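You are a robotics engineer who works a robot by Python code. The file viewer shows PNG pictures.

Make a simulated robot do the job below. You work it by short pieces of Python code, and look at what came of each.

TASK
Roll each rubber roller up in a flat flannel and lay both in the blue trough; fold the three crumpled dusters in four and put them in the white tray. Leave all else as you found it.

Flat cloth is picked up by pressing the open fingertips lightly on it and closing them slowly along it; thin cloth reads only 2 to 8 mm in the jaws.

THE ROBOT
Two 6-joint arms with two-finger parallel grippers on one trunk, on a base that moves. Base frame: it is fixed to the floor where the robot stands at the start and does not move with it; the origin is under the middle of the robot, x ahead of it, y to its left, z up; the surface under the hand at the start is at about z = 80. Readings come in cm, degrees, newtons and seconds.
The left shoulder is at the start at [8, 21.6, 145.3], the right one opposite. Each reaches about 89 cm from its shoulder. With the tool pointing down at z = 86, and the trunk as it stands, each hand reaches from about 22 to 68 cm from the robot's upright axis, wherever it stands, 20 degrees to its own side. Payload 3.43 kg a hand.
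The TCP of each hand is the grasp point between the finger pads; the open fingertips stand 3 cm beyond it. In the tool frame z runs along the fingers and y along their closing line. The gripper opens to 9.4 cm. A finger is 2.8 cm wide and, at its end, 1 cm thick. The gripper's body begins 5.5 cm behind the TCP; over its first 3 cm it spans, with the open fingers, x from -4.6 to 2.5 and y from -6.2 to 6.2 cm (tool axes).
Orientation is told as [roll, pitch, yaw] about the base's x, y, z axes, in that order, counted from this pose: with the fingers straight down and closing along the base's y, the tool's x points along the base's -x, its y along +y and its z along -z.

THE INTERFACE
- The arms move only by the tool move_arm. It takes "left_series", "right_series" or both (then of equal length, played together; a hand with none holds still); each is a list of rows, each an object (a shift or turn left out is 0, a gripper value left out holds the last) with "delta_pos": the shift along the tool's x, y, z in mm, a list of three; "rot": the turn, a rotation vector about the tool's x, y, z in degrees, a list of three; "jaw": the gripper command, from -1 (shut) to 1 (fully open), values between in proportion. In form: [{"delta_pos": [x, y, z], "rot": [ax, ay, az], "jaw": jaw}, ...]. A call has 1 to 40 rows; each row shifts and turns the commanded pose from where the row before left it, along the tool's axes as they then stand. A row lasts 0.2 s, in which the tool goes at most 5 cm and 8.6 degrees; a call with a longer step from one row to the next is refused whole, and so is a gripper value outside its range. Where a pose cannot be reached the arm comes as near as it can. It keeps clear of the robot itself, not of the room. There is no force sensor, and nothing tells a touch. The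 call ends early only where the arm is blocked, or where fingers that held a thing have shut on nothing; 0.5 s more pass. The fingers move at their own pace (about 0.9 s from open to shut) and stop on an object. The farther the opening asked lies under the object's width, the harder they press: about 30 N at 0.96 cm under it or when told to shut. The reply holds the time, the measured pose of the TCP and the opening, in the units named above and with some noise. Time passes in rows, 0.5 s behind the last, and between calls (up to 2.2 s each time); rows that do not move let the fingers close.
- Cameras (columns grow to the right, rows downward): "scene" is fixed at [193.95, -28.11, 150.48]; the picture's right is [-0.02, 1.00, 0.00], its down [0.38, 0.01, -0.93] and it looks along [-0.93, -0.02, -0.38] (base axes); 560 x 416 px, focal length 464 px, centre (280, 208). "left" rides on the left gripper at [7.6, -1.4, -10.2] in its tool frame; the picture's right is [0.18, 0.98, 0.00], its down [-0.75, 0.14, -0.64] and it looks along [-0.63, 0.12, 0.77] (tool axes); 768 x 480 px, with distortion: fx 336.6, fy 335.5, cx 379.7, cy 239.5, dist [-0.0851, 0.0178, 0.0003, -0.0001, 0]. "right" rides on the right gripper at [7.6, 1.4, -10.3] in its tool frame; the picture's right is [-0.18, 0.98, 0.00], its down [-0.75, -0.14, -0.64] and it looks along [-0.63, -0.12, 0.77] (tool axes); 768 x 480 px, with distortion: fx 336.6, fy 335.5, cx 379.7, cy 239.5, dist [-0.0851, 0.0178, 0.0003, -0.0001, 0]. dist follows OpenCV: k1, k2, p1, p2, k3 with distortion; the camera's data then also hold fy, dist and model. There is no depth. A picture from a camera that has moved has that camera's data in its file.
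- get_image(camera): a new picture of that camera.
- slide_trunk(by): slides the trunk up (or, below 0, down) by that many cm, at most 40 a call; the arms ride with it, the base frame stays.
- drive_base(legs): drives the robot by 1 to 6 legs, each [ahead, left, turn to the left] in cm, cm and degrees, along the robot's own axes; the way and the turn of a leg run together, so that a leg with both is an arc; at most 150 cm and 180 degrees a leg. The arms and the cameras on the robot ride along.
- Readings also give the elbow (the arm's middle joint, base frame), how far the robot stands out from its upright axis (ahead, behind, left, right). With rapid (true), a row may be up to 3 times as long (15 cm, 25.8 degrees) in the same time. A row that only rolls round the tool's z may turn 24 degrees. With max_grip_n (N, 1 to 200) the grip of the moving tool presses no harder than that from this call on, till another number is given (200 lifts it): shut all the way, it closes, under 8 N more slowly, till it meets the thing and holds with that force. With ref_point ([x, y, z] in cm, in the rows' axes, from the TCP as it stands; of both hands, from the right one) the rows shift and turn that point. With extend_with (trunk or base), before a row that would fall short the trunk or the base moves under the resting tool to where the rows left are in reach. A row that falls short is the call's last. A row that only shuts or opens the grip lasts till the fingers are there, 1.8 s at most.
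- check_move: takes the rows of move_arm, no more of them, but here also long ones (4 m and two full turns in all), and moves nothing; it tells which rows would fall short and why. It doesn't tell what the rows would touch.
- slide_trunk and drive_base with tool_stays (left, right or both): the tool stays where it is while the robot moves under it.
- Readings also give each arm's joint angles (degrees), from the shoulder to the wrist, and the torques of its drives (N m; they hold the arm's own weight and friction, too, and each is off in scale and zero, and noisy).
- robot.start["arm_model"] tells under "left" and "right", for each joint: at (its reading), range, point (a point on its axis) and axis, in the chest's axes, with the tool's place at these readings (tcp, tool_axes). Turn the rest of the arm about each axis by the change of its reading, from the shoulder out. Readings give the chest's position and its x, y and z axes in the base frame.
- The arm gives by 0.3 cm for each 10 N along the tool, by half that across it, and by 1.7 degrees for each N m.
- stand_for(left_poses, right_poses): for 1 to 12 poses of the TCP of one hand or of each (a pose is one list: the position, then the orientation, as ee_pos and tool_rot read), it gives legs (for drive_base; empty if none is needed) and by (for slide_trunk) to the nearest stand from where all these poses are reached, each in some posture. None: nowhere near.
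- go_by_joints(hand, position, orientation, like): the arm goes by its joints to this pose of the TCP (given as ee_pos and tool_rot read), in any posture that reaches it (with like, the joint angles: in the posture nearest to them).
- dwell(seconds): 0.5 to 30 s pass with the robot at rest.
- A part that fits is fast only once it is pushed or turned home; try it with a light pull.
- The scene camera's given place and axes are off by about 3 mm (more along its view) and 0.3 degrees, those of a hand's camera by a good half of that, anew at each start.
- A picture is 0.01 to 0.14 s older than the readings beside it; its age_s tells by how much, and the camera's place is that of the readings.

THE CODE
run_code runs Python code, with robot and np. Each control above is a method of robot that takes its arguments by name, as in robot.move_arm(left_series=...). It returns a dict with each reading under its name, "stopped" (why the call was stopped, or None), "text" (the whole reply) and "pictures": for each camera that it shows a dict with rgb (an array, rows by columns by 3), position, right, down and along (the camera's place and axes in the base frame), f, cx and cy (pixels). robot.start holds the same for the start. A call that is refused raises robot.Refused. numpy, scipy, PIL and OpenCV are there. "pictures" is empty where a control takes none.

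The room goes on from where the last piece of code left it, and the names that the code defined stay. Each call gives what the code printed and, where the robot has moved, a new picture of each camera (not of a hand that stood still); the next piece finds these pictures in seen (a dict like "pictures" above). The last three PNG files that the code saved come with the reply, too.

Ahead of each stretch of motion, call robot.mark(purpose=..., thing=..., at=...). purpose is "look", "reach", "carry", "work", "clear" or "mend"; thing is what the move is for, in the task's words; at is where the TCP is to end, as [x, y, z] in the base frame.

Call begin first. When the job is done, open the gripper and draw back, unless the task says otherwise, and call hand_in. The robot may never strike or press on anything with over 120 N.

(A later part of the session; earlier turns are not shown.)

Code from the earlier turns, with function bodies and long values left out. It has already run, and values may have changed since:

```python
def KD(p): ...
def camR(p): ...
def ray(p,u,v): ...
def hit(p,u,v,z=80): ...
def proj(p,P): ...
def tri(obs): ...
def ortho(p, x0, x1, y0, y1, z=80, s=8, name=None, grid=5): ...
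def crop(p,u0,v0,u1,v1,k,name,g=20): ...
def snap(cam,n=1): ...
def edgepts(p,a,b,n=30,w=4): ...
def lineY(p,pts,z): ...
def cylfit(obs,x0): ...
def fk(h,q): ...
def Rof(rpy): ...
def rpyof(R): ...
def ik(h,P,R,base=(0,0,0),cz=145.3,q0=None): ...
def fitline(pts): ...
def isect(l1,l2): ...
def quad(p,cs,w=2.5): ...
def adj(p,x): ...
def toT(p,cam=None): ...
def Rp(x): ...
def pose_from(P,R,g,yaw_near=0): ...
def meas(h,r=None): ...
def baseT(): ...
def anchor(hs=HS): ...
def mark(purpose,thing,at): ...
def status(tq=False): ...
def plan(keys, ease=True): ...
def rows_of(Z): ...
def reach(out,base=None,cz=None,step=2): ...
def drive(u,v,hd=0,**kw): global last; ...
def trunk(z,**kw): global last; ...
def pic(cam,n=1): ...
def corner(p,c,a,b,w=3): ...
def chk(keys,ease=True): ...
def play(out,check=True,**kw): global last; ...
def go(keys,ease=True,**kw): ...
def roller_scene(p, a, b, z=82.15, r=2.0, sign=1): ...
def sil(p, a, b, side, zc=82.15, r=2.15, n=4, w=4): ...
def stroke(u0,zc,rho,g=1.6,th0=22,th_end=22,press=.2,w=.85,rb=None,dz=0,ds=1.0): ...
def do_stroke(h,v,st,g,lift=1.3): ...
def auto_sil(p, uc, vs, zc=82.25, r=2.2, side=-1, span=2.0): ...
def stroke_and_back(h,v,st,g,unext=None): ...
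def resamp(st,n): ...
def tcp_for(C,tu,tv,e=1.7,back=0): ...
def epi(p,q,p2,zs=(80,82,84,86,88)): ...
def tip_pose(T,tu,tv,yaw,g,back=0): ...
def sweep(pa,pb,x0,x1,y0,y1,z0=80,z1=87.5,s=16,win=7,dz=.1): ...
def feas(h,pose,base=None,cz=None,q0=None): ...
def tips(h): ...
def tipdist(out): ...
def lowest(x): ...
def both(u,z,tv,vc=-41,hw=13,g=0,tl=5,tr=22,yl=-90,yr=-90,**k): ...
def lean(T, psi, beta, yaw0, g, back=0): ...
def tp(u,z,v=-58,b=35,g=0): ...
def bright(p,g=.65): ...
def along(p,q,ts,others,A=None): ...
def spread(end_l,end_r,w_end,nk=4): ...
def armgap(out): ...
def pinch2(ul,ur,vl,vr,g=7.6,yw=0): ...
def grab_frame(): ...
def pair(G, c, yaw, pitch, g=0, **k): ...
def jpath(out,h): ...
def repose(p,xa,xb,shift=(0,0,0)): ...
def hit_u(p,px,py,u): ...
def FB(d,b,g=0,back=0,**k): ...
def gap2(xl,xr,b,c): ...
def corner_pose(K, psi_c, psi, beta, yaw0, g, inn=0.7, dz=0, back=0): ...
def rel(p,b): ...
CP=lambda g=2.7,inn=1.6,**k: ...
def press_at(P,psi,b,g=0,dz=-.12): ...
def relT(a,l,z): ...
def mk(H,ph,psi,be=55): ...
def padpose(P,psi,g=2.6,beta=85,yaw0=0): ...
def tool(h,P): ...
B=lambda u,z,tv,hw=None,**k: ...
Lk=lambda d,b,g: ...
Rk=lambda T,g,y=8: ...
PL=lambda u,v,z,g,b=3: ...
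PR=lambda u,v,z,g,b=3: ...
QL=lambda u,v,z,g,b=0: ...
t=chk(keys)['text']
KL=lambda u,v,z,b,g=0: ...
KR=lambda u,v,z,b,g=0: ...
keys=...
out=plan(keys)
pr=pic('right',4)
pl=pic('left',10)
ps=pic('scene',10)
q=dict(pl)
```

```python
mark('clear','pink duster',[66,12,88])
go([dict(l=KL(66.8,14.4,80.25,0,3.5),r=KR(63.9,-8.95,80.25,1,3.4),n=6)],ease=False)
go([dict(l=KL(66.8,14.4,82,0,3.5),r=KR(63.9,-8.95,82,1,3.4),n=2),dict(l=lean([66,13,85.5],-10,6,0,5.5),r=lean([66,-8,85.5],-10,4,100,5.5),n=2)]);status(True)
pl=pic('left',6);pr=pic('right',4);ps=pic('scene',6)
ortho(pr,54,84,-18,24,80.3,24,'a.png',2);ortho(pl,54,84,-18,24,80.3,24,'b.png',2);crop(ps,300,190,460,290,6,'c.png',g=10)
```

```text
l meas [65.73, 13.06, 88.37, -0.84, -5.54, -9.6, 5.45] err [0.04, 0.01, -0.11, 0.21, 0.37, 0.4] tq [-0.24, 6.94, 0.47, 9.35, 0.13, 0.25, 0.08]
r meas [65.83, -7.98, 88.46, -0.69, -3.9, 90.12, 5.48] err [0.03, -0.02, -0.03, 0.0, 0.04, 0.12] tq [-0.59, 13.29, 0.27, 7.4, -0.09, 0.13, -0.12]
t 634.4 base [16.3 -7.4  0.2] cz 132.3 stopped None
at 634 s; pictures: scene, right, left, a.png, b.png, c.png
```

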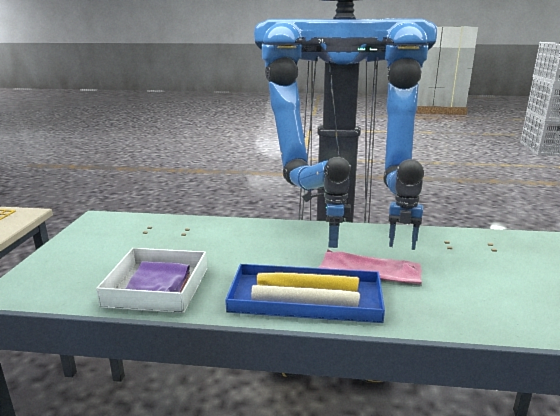

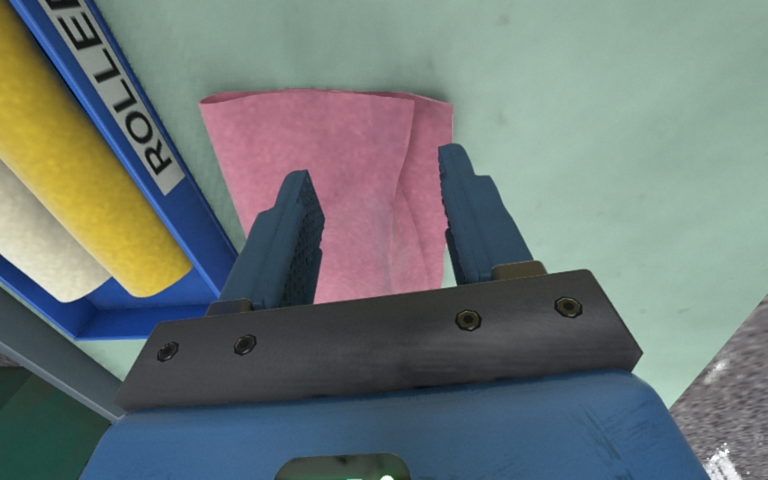

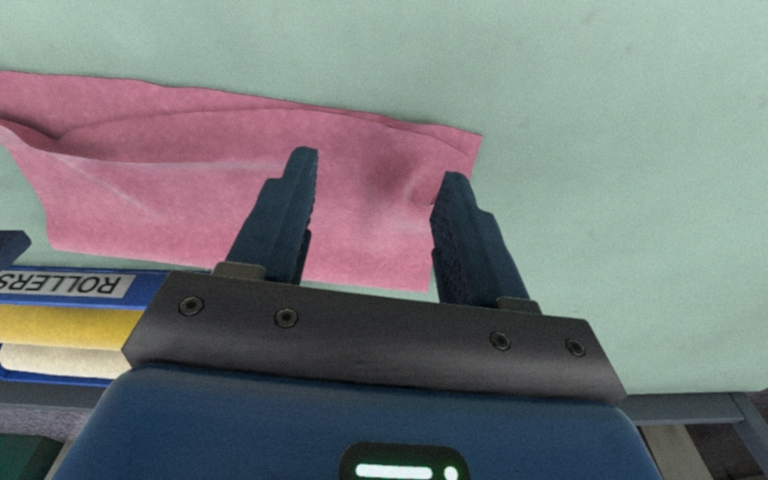

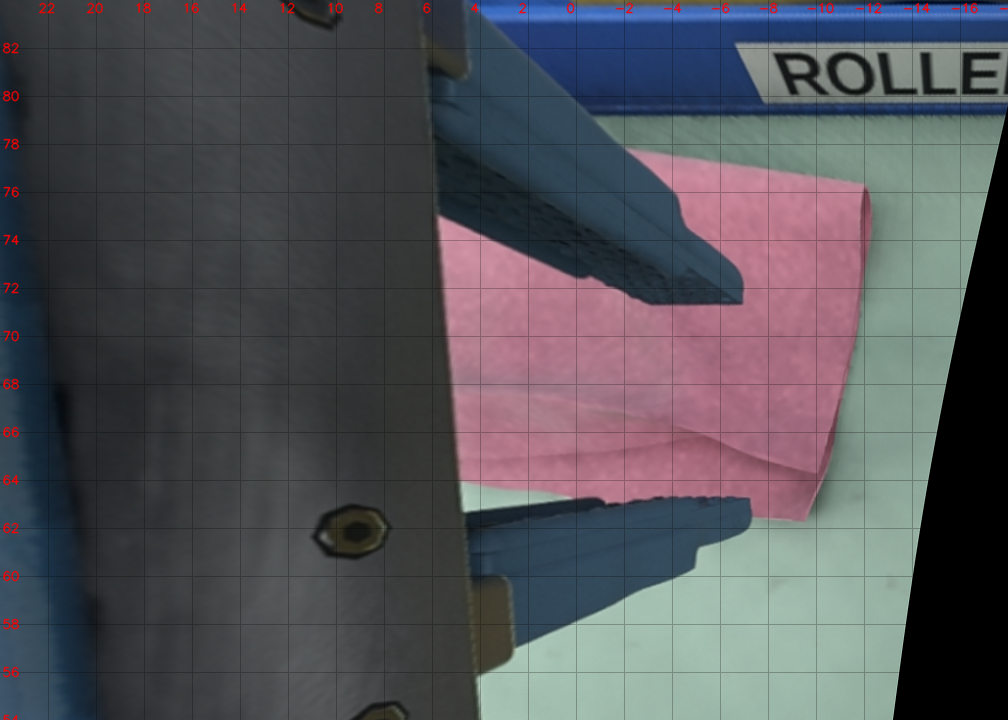

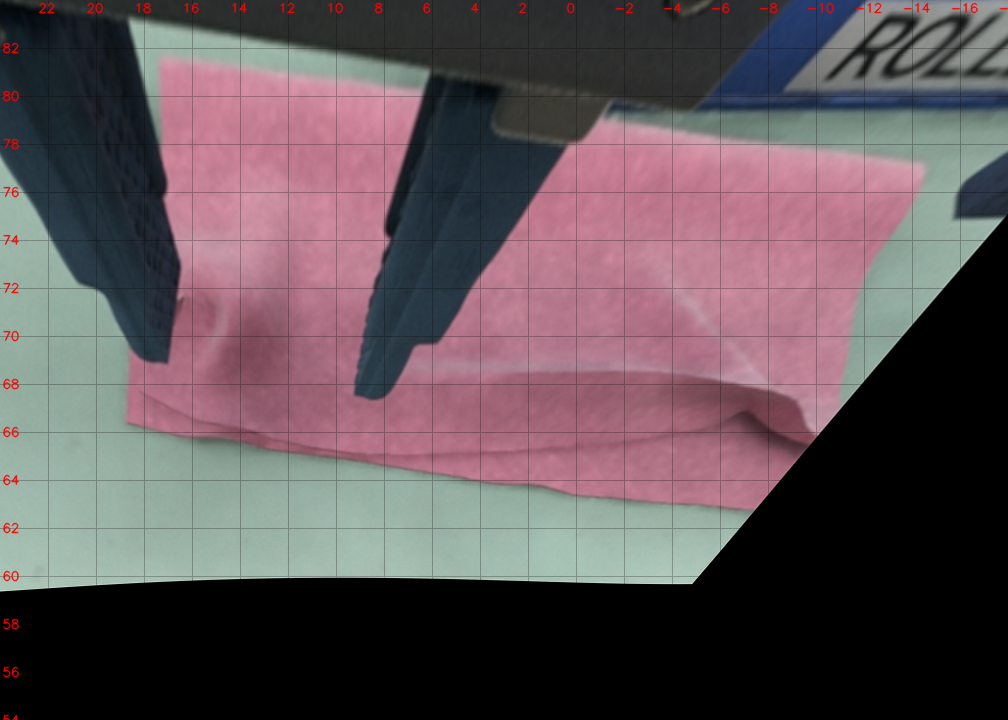

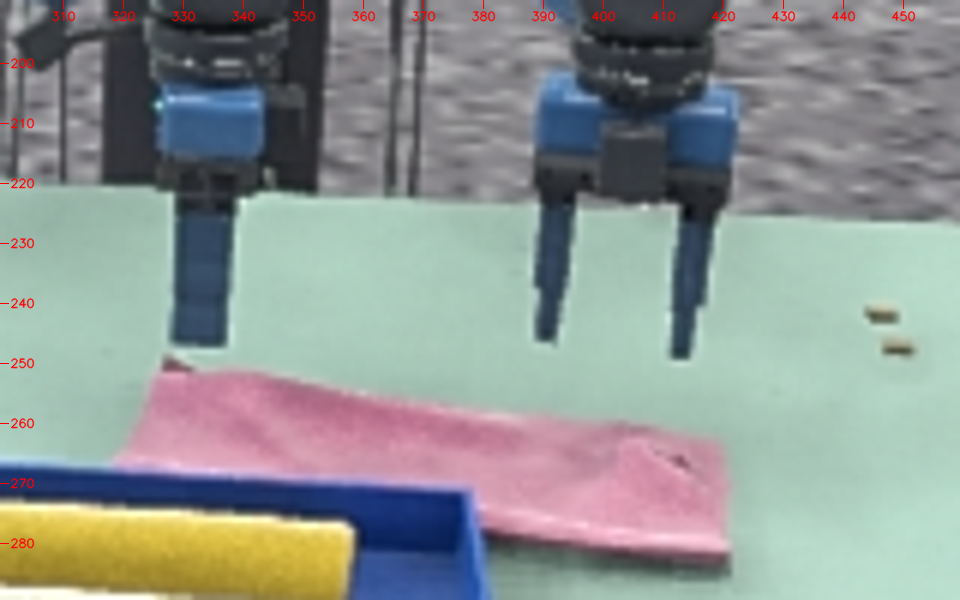

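```python
pl=pic('left',10);pr=pic('right',8)
q=dict(pl);q['rgb']=(255*(pl['rgb']/255.)**.7).astype(np.uint8)
crop(q,0,50,200,200,6,'a.png',g=10);crop(pr,340,70,480,300,5,'b.png',g=10);crop(q,360,100,500,230,7,'c.png',g=10)
print(tri([(pl,0,120),(pr,414,99)]),pl['position'],pr['position'])
for z in(80.4,81.4,82.4):
    P=hit(pr,414,99,z);print(P.round(1),proj(pl,P).round(0),proj(ps,P).round(1))
```

```text
(array([64.89, -9.91, 80.28]), [0.66, 0.66]) [57.17625625 13.05327245 97.82      ] [ 63.75112758 -15.66571198  98.65      ]
[ 64.3 -10.1  80.4] [-25.  99.] [325.3 253.8]
[ 64.2 -10.5  81.4] [-48. 106.] [324.5 251. ]
[ 64.2 -10.8  82.4] [-73. 113.] [323.6 248.1]
at 634 s; pictures: a.png, b.png, c.png
```

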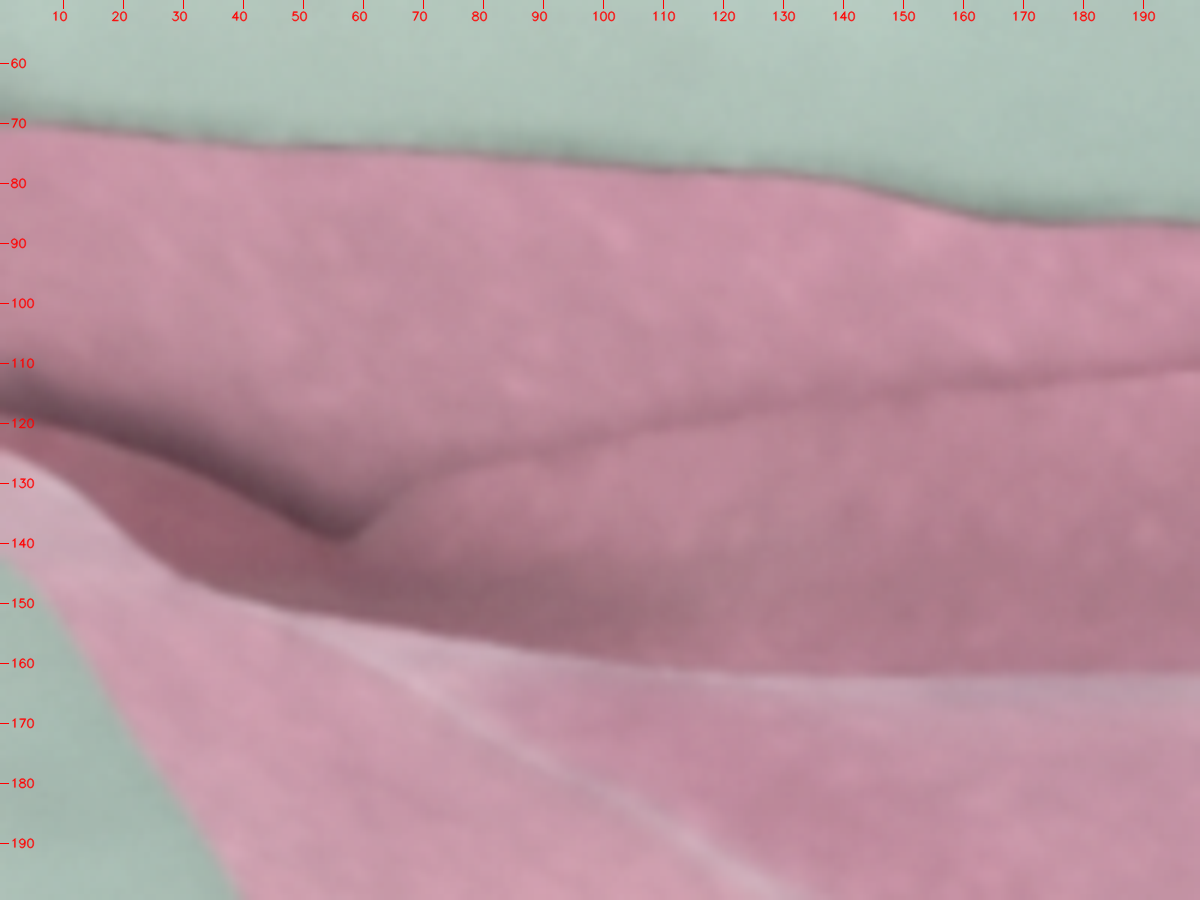

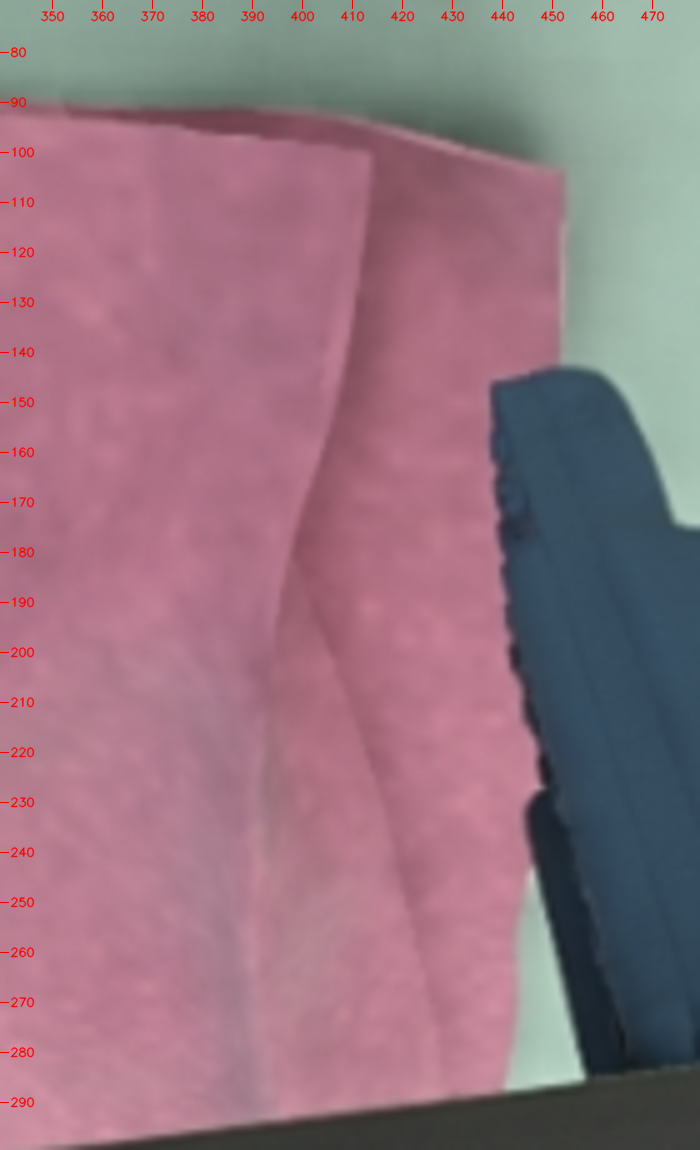

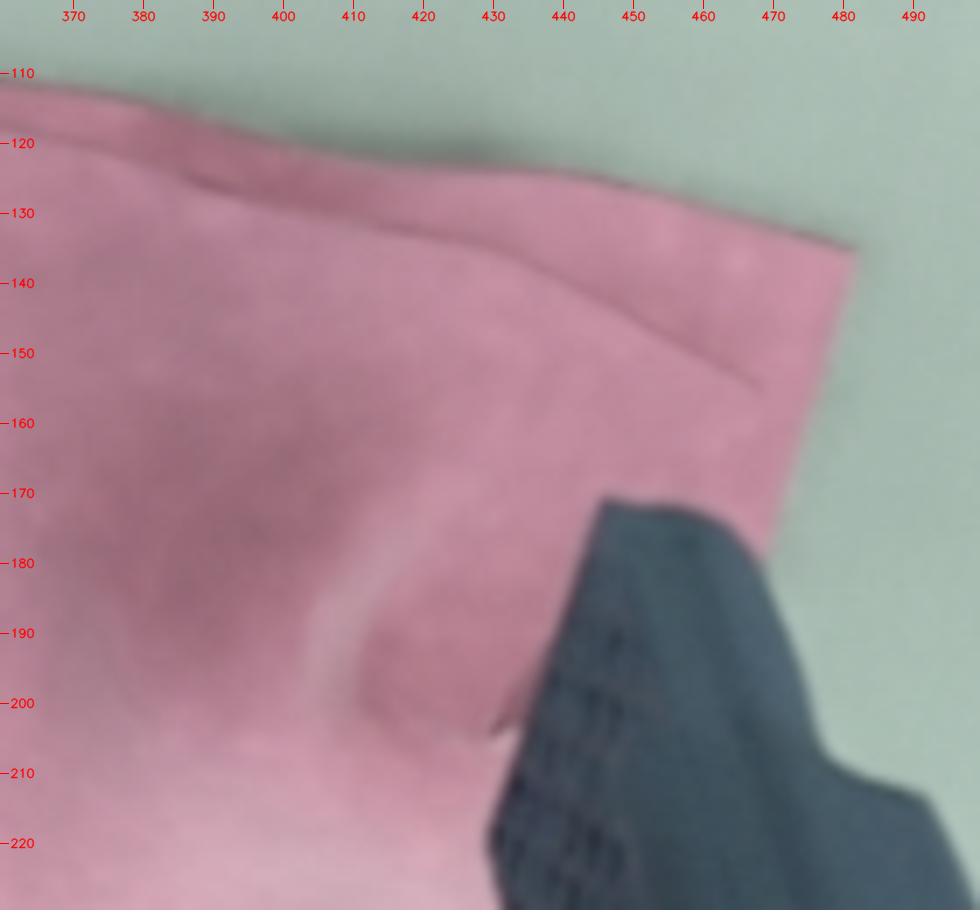

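```python
for q in[(482,135),(429,290),(50,247),(190,84),(260,272)]:print(q,hit(pl,*q,80.3).round(2),hit(pl,*q,81.3).round(2))
for q in[(452,104),(200,103),(300,89)]:print(q,hit(pr,*q,80.3).round(2),hit(pr,*q,81).round(2))
yw=-8.5;ul,ur,vl,vr=68.2,75.7,3.85,2.7
for bv in(-7.4,-9.5):
  for cz in(132.3,128,124):
    for z in(80.1,84):
        xl=np.array(tip_pose([ul,vl,z],0,-16,yw,7.6));xr=np.array(tip_pose([ur,vr,z],0,10,180+yw,7.6))
        print(bv,cz,z,gap2(xl,xr,[16.3,bv,0],cz),feas('right',xr,[16.3,bv,0],cz)[1].round(0))
```

```text
(482, 135) [66.36 18.73 80.3 ] [65.83 18.4  81.3 ]
(429, 290) [81.28 17.49 80.3 ] [79.9  17.23 81.3 ]
(50, 247) [ 76.86 -14.72  80.3 ] [ 75.74 -13.14  81.3 ]
(190, 84) [63.68  2.91 80.3 ] [63.31  3.49 81.3 ]
(260, 272) [79.32  3.02 80.3 ] [78.06  3.59 81.3 ]
(452, 104) [62.29 -9.55 80.3 ] [62.35 -9.79 81.  ]
(200, 103) [ 76.17 -12.02  80.3 ] [ 75.7  -12.16  81.  ]
(300, 89) [ 70.17 -11.66  80.3 ] [ 69.93 -11.81  81.  ]
-7.4 132.3 80.1 (2.0, 'body', 'body', [True, False]) [ -30.   60.    0.   12.    5.  -78. -143.]
-7.4 132.3 84 (2.7, 'body', 'body', [True, False]) [ -30.   63.    0.   12.    5.  -83. -143.]
-7.4 128 80.1 (2.8, 'seg2.9', 'seg2.3', [True, False]) [ -30.   63.    0.   12.    5.  -84. -143.]
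-7.4 128 84 (2.0, 'seg2.9', 'seg2.3', [True, True]) [ -30.   56.    0.   34.    5.  -99. -141.]
-7.4 124 80.1 (2.0, 'seg2.9', 'seg2.3', [True, True]) [ -30.   56.    0.   34.    5.  -99. -141.]
-7.4 124 84 (1.7, 'seg3.2', 'seg2.3', [True, True]) [ -30.   55.    0.   42.    5. -106. -141.]
-9.5 132.3 80.1 (1.5, 'body', 'body', [True, False]) [ -31.   60.    0.   12.    5.  -77. -141.]
-9.5 132.3 84 (2.3, 'body', 'body', [True, False]) [ -31.   63.    0.   12.    5.  -82. -141.]
-9.5 128 80.1 (2.4, 'body', 'body', [True, False]) [ -31.   63.    0.   12.    5.  -83. -141.]
-9.5 128 84 (2.7, 'seg2.9', 'seg2.3', [True, True]) [ -31.   63.    0.   20.    5.  -92. -140.]
-9.5 124 80.1 (2.6, 'seg2.9', 'seg2.3', [True, True]) [ -31.   62.    0.   21.    5.  -92. -140.]
-9.5 124 84 (2.3, 'seg3.2', 'seg2.3', [True, True]) [ -31.   59.    0.   35.    5. -102. -140.]
at 634 s; pictures: none, as the robot has not moved
```

```python
yw=-8.2;ul,ur,vl,vr=67.5,75.3,3.88,2.78
for bl,br in((16,10),(18,8),(20,6),(20,8)):
  for cz in(129,127,125):
    r=[]
    for z in(80.1,83):
        xl=np.array(tip_pose([ul,vl,z],0,-bl,yw,7.6));xr=np.array(tip_pose([ur,vr,z],0,br,180+yw,7.6))
        r+=[gap2(xl,xr,[16.3,-7.4,0.2],cz),feas('right',xr,[16.3,-7.4,.2],cz)[1][[3,5]].round(0)]
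    print(bl,br,cz,r)
```

```text
16 10 129 [(3.2, 'seg2.9', 'seg2.3', [True, False]), array([ 12., -83.]), (2.3, 'seg2.9', 'seg2.3', [True, True]), array([ 31., -95.])]
16 10 127 [(2.4, 'seg2.9', 'seg2.3', [True, True]), array([ 27., -93.]), (2.2, 'seg2.9', 'seg2.3', [True, True]), array([  37., -100.])]
16 10 125 [(2.3, 'seg2.9', 'seg2.3', [True, True]), array([ 34., -98.]), (2.1, 'seg3.2', 'seg2.3', [True, True]), array([  41., -104.])]
18 8 129 [(2.7, 'seg2.9', 'seg2.3', [True, True]), array([ 27., -89.]), (2.3, 'seg2.9', 'seg2.3', [True, True]), array([ 37., -97.])]
18 8 127 [(2.4, 'seg2.9', 'seg2.3', [True, True]), array([ 35., -95.]), (2.2, 'seg3.2', 'seg2.3', [True, True]), array([  42., -101.])]
18 8 125 [(2.3, 'seg3.1', 'seg2.3', [True, True]), array([ 40., -99.]), (2.0, 'seg3.2', 'seg2.3', [True, True]), array([  46., -105.])]
20 6 129 [(2.6, 'seg2.9', 'seg2.3', [True, True]), array([ 34., -91.]), (2.3, 'seg2.9', 'seg2.3', [True, True]), array([ 42., -98.])]
20 6 127 [(2.4, 'seg2.9', 'seg2.3', [True, True]), array([ 40., -96.]), (2.2, 'seg3.2', 'seg2.3', [True, True]), array([  46., -101.])]
20 6 125 [(2.3, 'seg3.2', 'seg2.3', [True, True]), array([  44., -100.]), (2.0, 'seg3.2', 'seg2.3', [True, True]), array([  50., -105.])]
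20 8 129 [(3.2, 'seg2.9', 'seg2.2', [True, True]), array([ 27., -89.]), (2.7, 'seg2.9', 'seg2.2', [True, True]), array([ 37., -97.])]
20 8 127 [(2.8, 'seg2.9', 'seg2.2', [True, True]), array([ 35., -95.]), (2.6, 'seg3.2', 'seg2.3', [True, True]), array([  42., -101.])]
20 8 125 [(2.7, 'seg2.9', 'seg2.2', [True, True]), array([ 40., -99.]), (2.5, 'seg3.2', 'seg2.3', [True, True]), array([  46., -105.])]
at 634 s; pictures: none, as the robot has not moved
```

```python
L=lambda z,g,du=0:tip_pose([ul+du,vl,z],0,-19,yw,g);R_=lambda z,g,du=0:tip_pose([ur+du,vr,z],0,9,180+yw,g)
keys=[dict(l=tip_pose([66.5,9,87],0,-13,-9,6.6),r=tip_pose([72,-3,87],0,3,132,6.6),v=2),dict(l=L(87.8,7.6),r=R_(87.8,7.6),v=2)]
out=plan(keys);print(len(out['left']),armgap(out));t=chk(keys)['text'];print(t)
if 'every row' in t and min(armgap(out))>2:
    mark('reach','middle of the pink duster for the second fold',L(80.2,7.6)[:3])
    go(keys);status(True)
    pl=pic('left',4);pr=pic('right',4)
    ortho(pr,54,84,-18,24,80.4,24,'a.png',2);ortho(pl,54,84,-18,24,80.4,24,'b.png',2)
```

```text
13 [9.6, 7.1, 4.5, 2.9, 2.1, 2.5, 2.6]
every row is in reach
l meas [66.63, 3.94, 90.56, -0.17, -18.56, -8.0, 7.61] err [0.11, 0.06, -0.08, -0.17, 0.44, 0.2] tq [-0.42, 6.83, 0.45, 10.36, 0.07, 0.64, 0.03]
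r meas [75.76, 2.81, 90.75, 0.06, 8.98, 171.99, 7.48] err [-0.01, 0.03, -0.01, 0.06, -0.02, 0.19] tq [-0.07, 22.43, 0.3, 7.59, 0.09, -0.26, -0.11]
t 637.3 base [16.3 -7.3  0.2] cz 132.3 stopped None
at 637 s; pictures: scene, right, left, a.png, b.png
```

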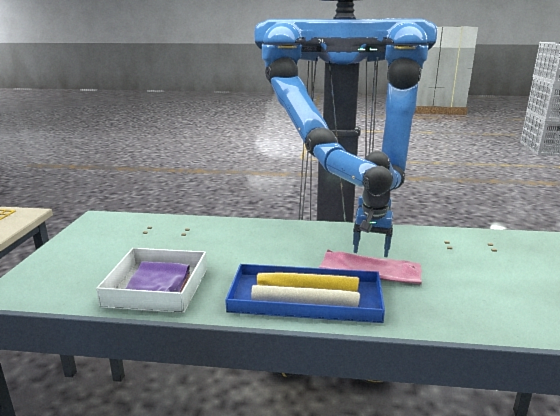

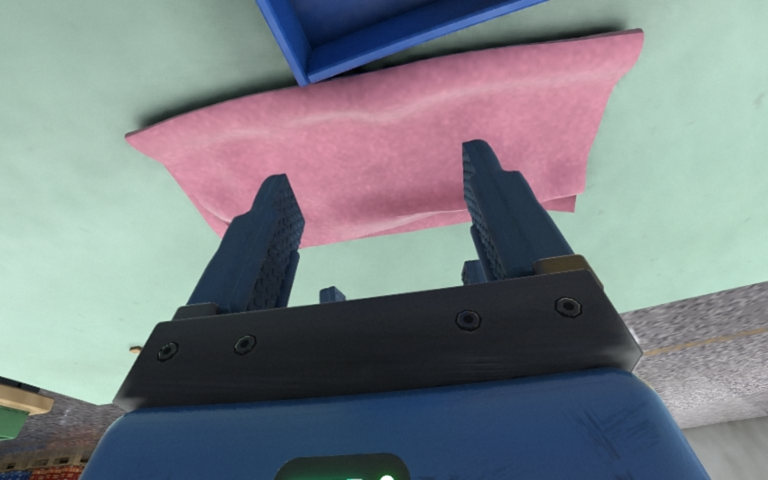

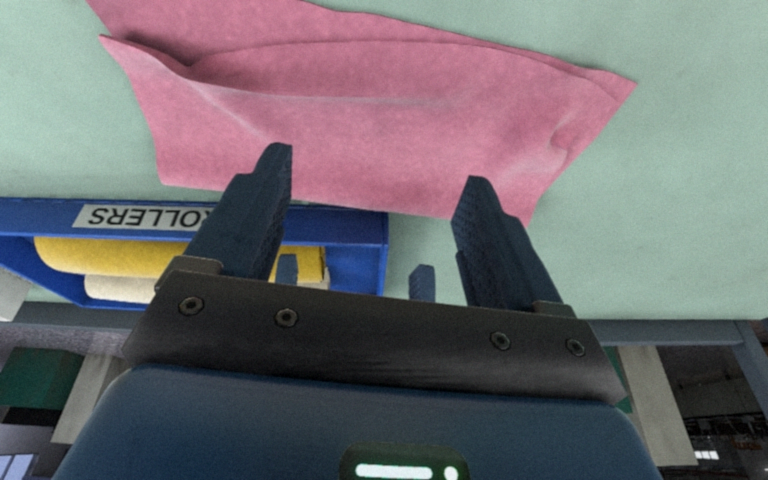

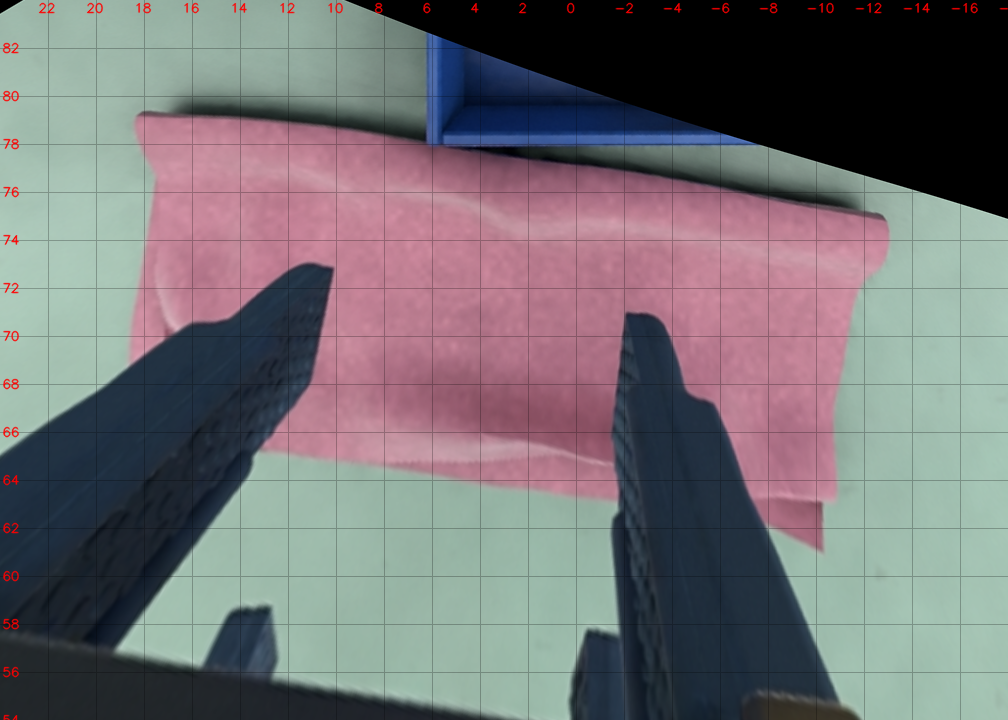

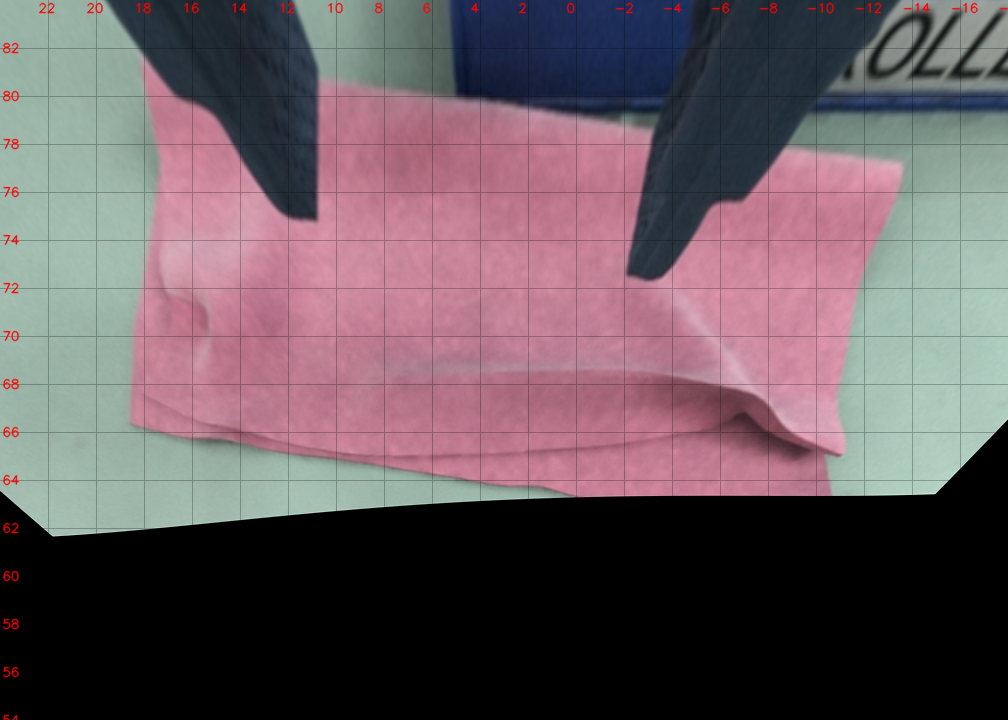

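```python
trunk(127.3);status()
ul,ur,vl,vr=67.8,75.5,3.8,2.75
keys=[dict(l=L(81.6,7.6,.2),r=R_(81.6,7.6,.1),v=2),dict(l=L(80.25,7.6),r=R_(80.03,7.6),n=3)]
print(armgap(plan(keys)));go(keys);status(True)
mark('work','pink duster: second fold',R_(80.13,0,-1.15)[:3])
go([dict(l=L(80.38,0,-1.15),r=R_(80.11,0,-1.15),n=7)],ease=False);status(True)
pl=pic('left',4);pr=pic('right',4);ps=pic('scene',4)
ortho(pr,54,84,-18,24,80.4,24,'a.png',2);ortho(pl,54,84,-18,24,80.4,24,'b.png',2);crop(ps,300,200,460,290,6,'c.png',g=10)
```

```text
l meas [66.64, 3.93, 85.57, -0.22, -18.66, -8.09, 7.61] err [0.0, 0.0, 0.0, 0.0, 0.0, 0.0]
r meas [75.79, 2.77, 85.8, 0.08, 8.98, 171.89, 7.48] err [0.0, 0.0, 0.0, 0.0, 0.0, 0.0]
t 638.5 base [16.3 -7.4  0.2] cz 127.4 stopped None
[2.7, 2.6, 2.8]
l meas [66.83, 3.74, 83.69, -0.28, -19.55, -7.87, 7.59] err [0.01, -0.06, 0.6, -0.28, -0.55, 0.33] tq [-1.01, 2.09, 0.07, 5.25, 0.16, -0.8, -0.07]
r meas [76.01, 2.79, 83.36, 0.52, 8.61, 171.95, 7.45] err [0.04, 0.04, 0.37, 0.52, -0.39, 0.15] tq [-1.08, 18.49, 0.22, 5.5, 0.07, 0.01, -0.07]
t 639.7 base [16.1 -7.4  0.2] cz 127.4 stopped None
l meas [65.64, 3.73, 83.56, 0.4, -19.35, -7.96, 0.32] err [-0.03, -0.07, 0.34, 0.4, -0.35, 0.24] tq [-1.36, 3.75, 0.8, 6.79, 0.15, -0.17, 0.06]
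r meas [74.86, 2.79, 83.36, -0.06, 8.6, 171.8, 0.97] err [0.04, 0.04, 0.29, -0.06, -0.4, -0.0] tq [0.42, 18.66, 0.24, 6.0, -0.08, 0.24, -0.19]
t 642.2 base [16.2 -7.4  0.2] cz 127.4 stopped None
at 643 s; pictures: scene, right, left, a.png, b.png, c.png
```

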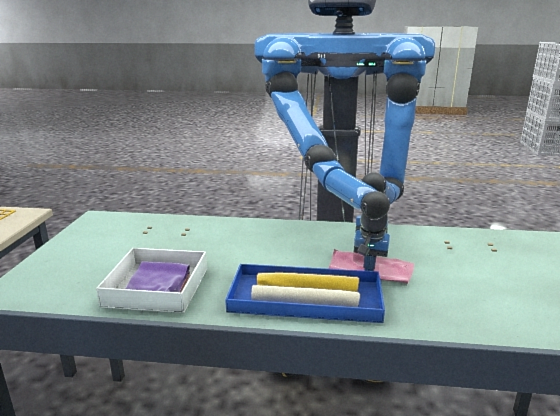

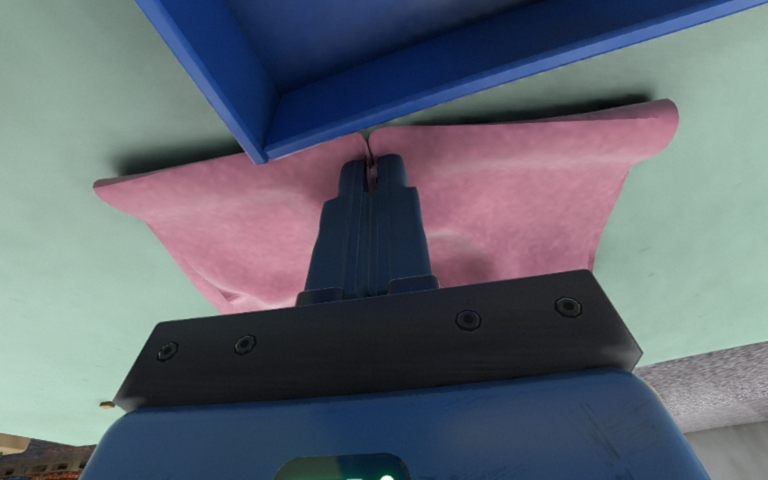

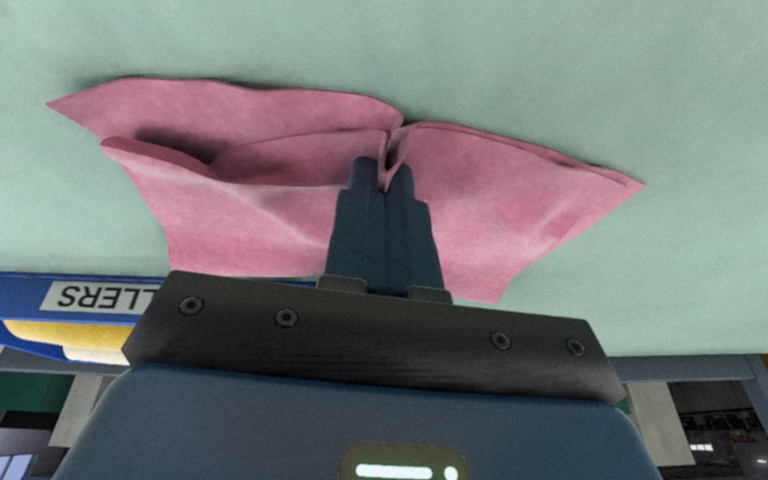

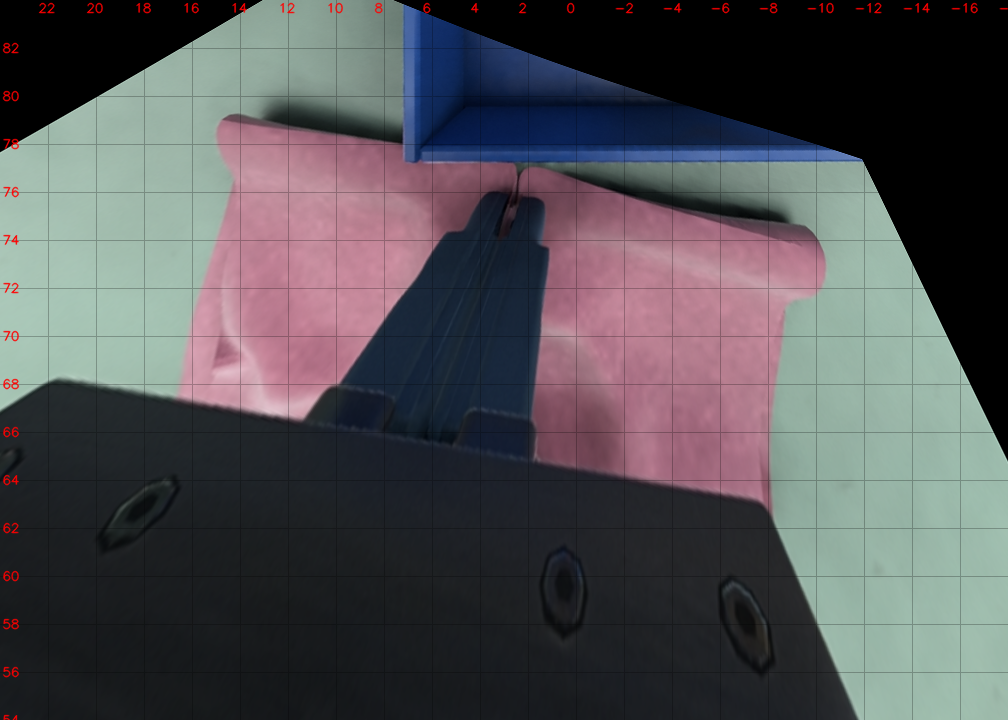

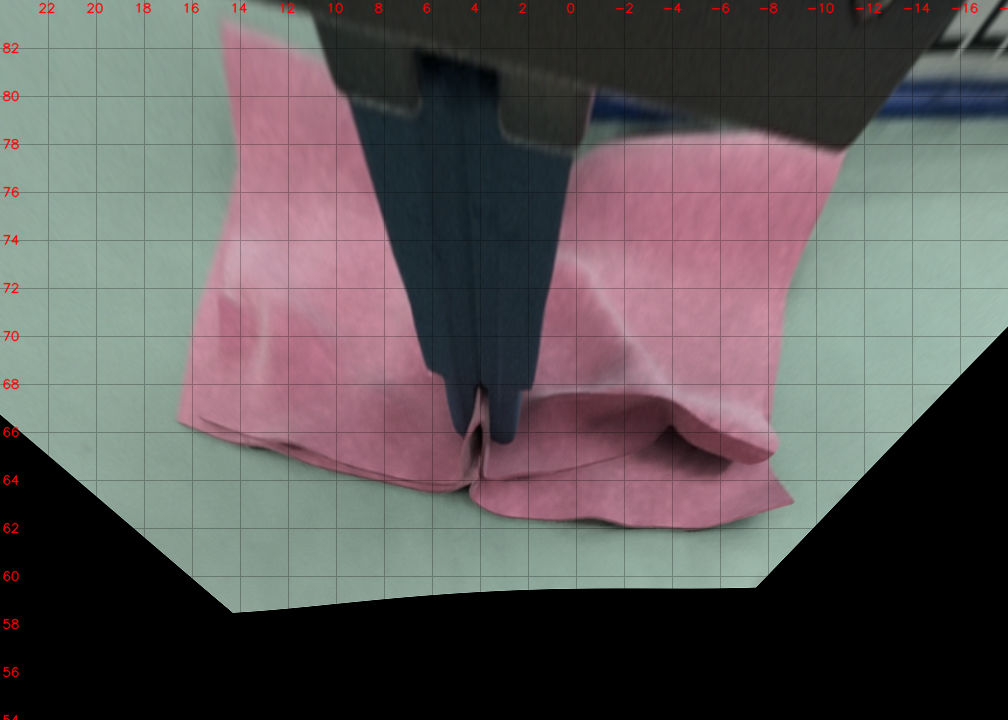

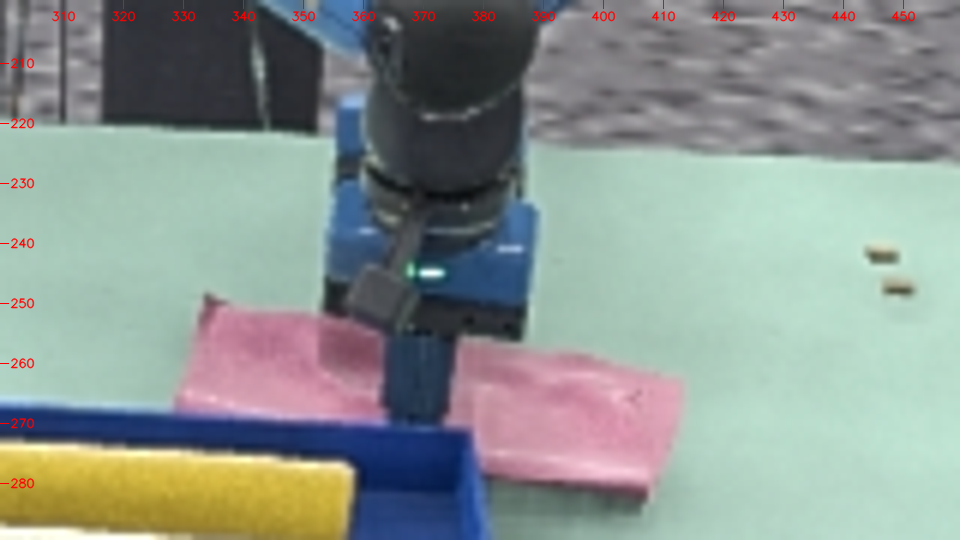

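```python
pl=pic('left',10)
q=dict(pl);q['rgb']=(255*(pl['rgb']/255.)**.65).astype(np.uint8)
crop(q,330,90,450,210,9,'a.png',g=10);crop(q,30,60,260,210,5,'b.png',g=10)
```

```text
at 643 s; pictures: a.png, b.png
```

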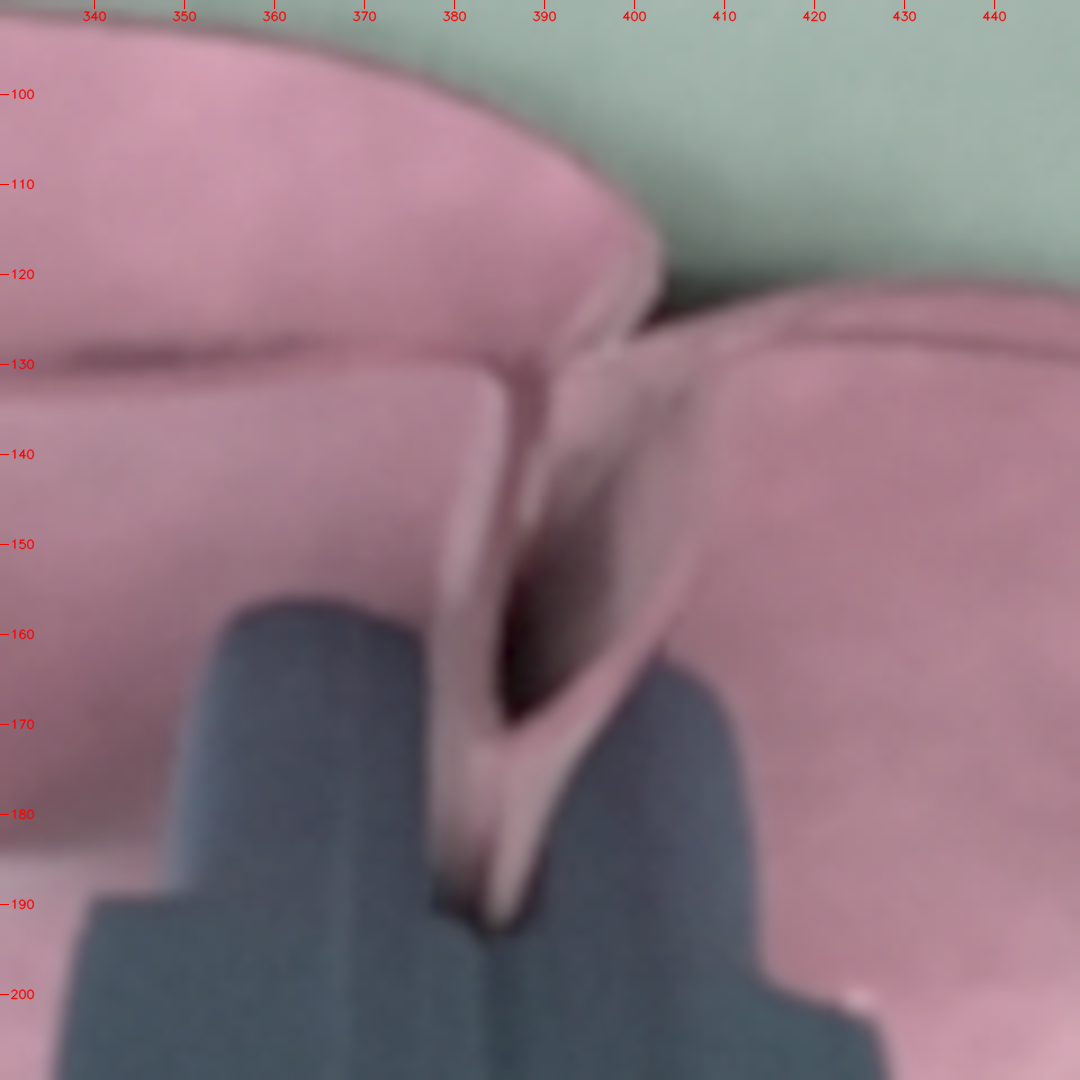

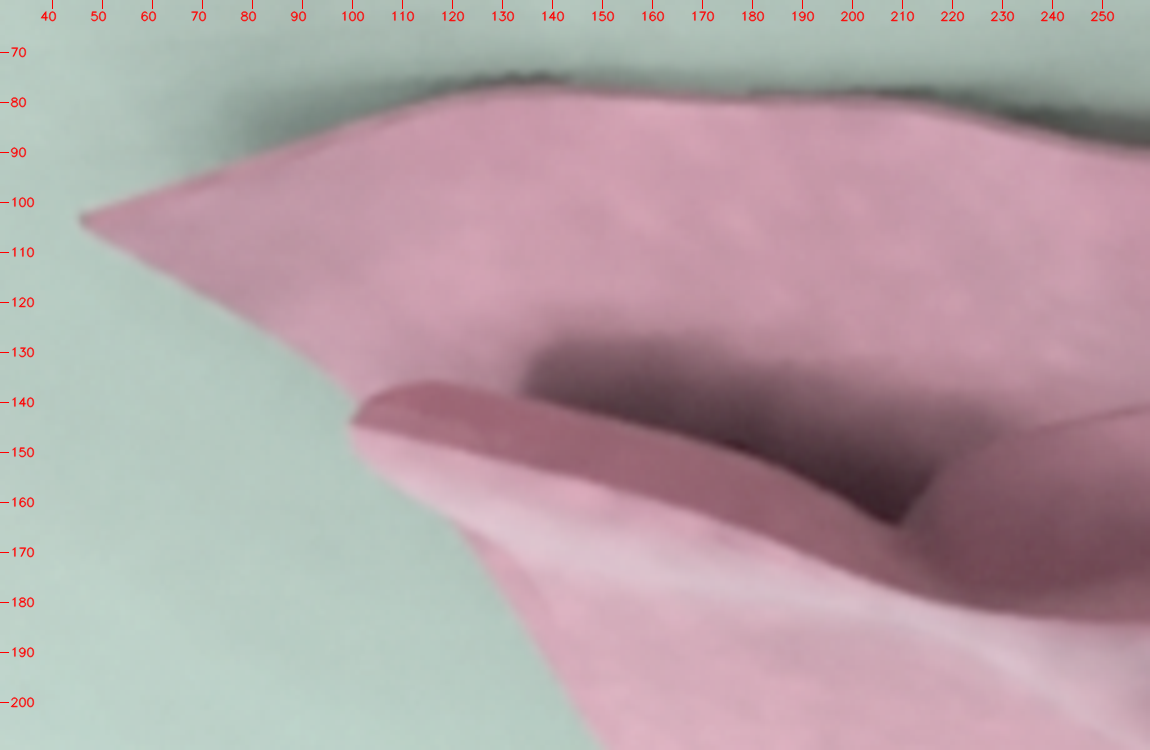

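```python
G,c0=grab_frame();print(c0)
keys=[pair(G,c0+[0,0,1.2],0,0,n=2),pair(G,c0+[-.3,0,6],0,4,v=1.8),pair(G,c0+[-.3,-.5,12],-3,16,v=2),pair(G,c0+[0,-1.5,15],-12,26,v=2)]
out=plan(keys);print(armgap(out));t=chk(keys)['text'];print(t)
if 'every row' in t:
    mark('work','pink duster: second fold',keys[-1]['r'][:3])
    go(keys);status(True)
    pl=pic('left',4);pr=pic('right',4);ps=pic('scene',6);crop(ps,320,190,420,290,9,'c.png',g=10)
```

```text
[70.5    3.275 80.245]
[2.7, 2.7, 2.4, 2.2, 1.5, 1.3, 1.9]
right hand would fall short: row 10 (row 10: joint 5 at its end (1 is at the shoulder); short by 2.4 cm and 7.0 degrees; the last pose is in reach with the trunk moved by 5.0 cm; with extend_with the robot looks for a place from which the rows are in reach)
at 643 s; pictures: scene
```

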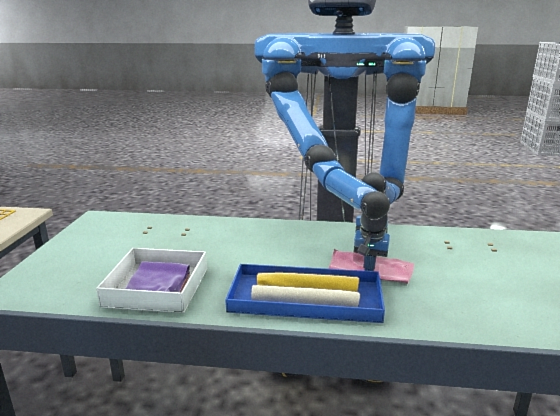

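```python
mark('work','pink duster: second fold',[70,2,97])
go([pair(G,c0+[0,0,1.2],0,0,n=2),pair(G,c0+[-.3,0,3.5],0,2,n=2)]);trunk(132.4);status()
G,c1=grab_frame();print(c1)
keys=[pair(G,c1+[.3,-.8,3.5],-4,10,v=2),pair(G,c1+[.5,-2,6.5],-16,22,v=2)]
out=plan(keys);print(armgap(out));t=chk(keys)['text'];print(t)
if 'every row' in t:
    go(keys);status(True)
pl=pic('left',4);pr=pic('right',4);ps=pic('scene',6);crop(ps,320,190,420,290,9,'c.png',g=10)
```

```text
l meas [65.21, 3.79, 91.5, 0.16, -21.03, -7.91, 0.32] err [0.0, 0.0, 0.0, 0.0, 0.0, 0.0]
r meas [74.43, 2.8, 91.65, -0.29, 7.11, 171.88, 0.38] err [0.0, 0.0, 0.0, 0.0, 0.0, 0.0]
t 645.2 base [16.4 -7.4  0.2] cz 132.3 stopped None
[70.17101139  3.28720157 88.68651189]
[2.4, 2.6, 2.8, 3.5]
every row is in reach
l meas [65.29, 3.07, 96.15, -5.71, -42.38, -25.0, 0.32] err [-0.03, -0.06, 0.09, 0.35, -0.19, 0.06] tq [-1.68, 3.65, 0.3, 9.85, -0.17, 1.26, 0.08]
r meas [73.18, -0.41, 99.55, 1.79, -15.21, 155.82, 0.38] err [-0.05, -0.05, 0.13, 0.09, -0.13, -0.38] tq [0.27, 17.83, 0.3, 7.08, -0.21, 0.22, -0.16]
t 646.7 base [16.3 -7.4  0.2] cz 132.3 stopped None
at 647 s; pictures: scene, right, left, c.png
```

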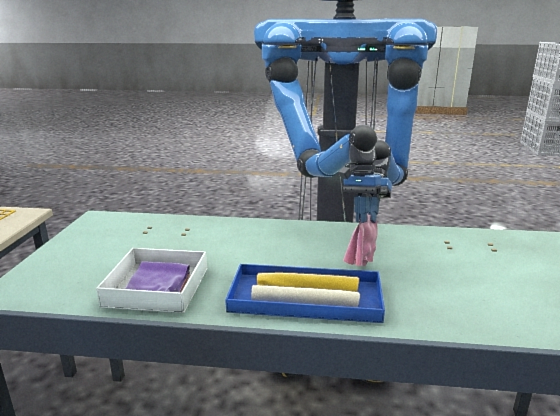

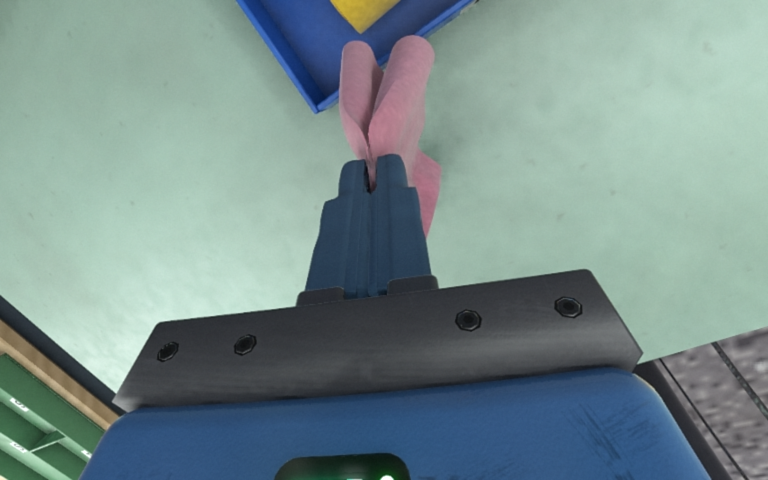

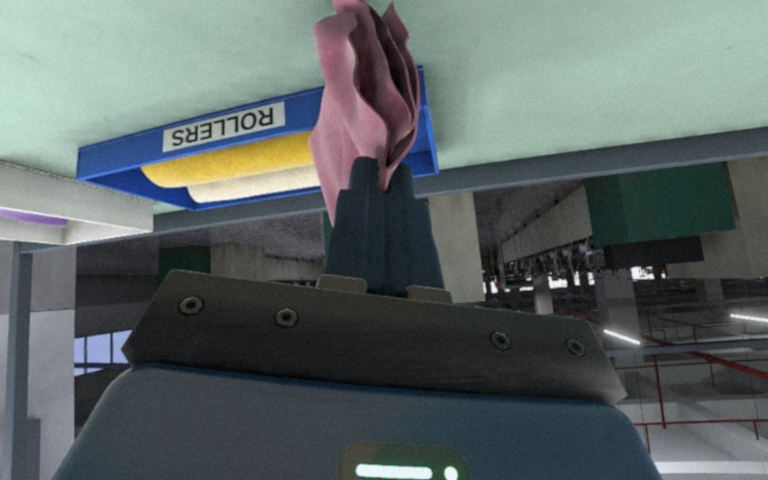

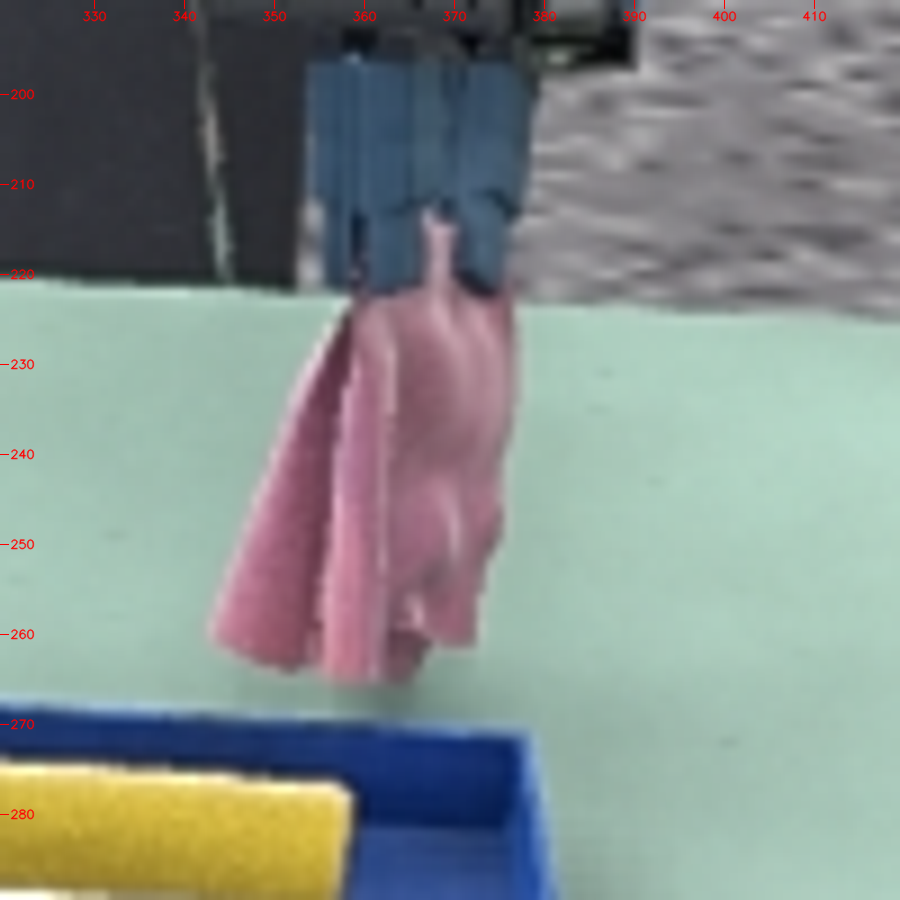

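```python
pl=pic('left',10)
q=dict(pl);q['rgb']=(255*(pl['rgb']/255.)**.6).astype(np.uint8)
crop(q,290,0,450,210,6,'a.png',g=10);crop(pr,310,20,470,250,5,'b.png',g=10)
print(pl['position'],tips('left'),tips('right'))
```

```text
[53.08130441  5.64995769 98.45      ] [67.33030378  2.84542533 93.85121343] [74.01171899 -0.27102219 96.52181034]
at 647 s; pictures: a.png, b.png
```

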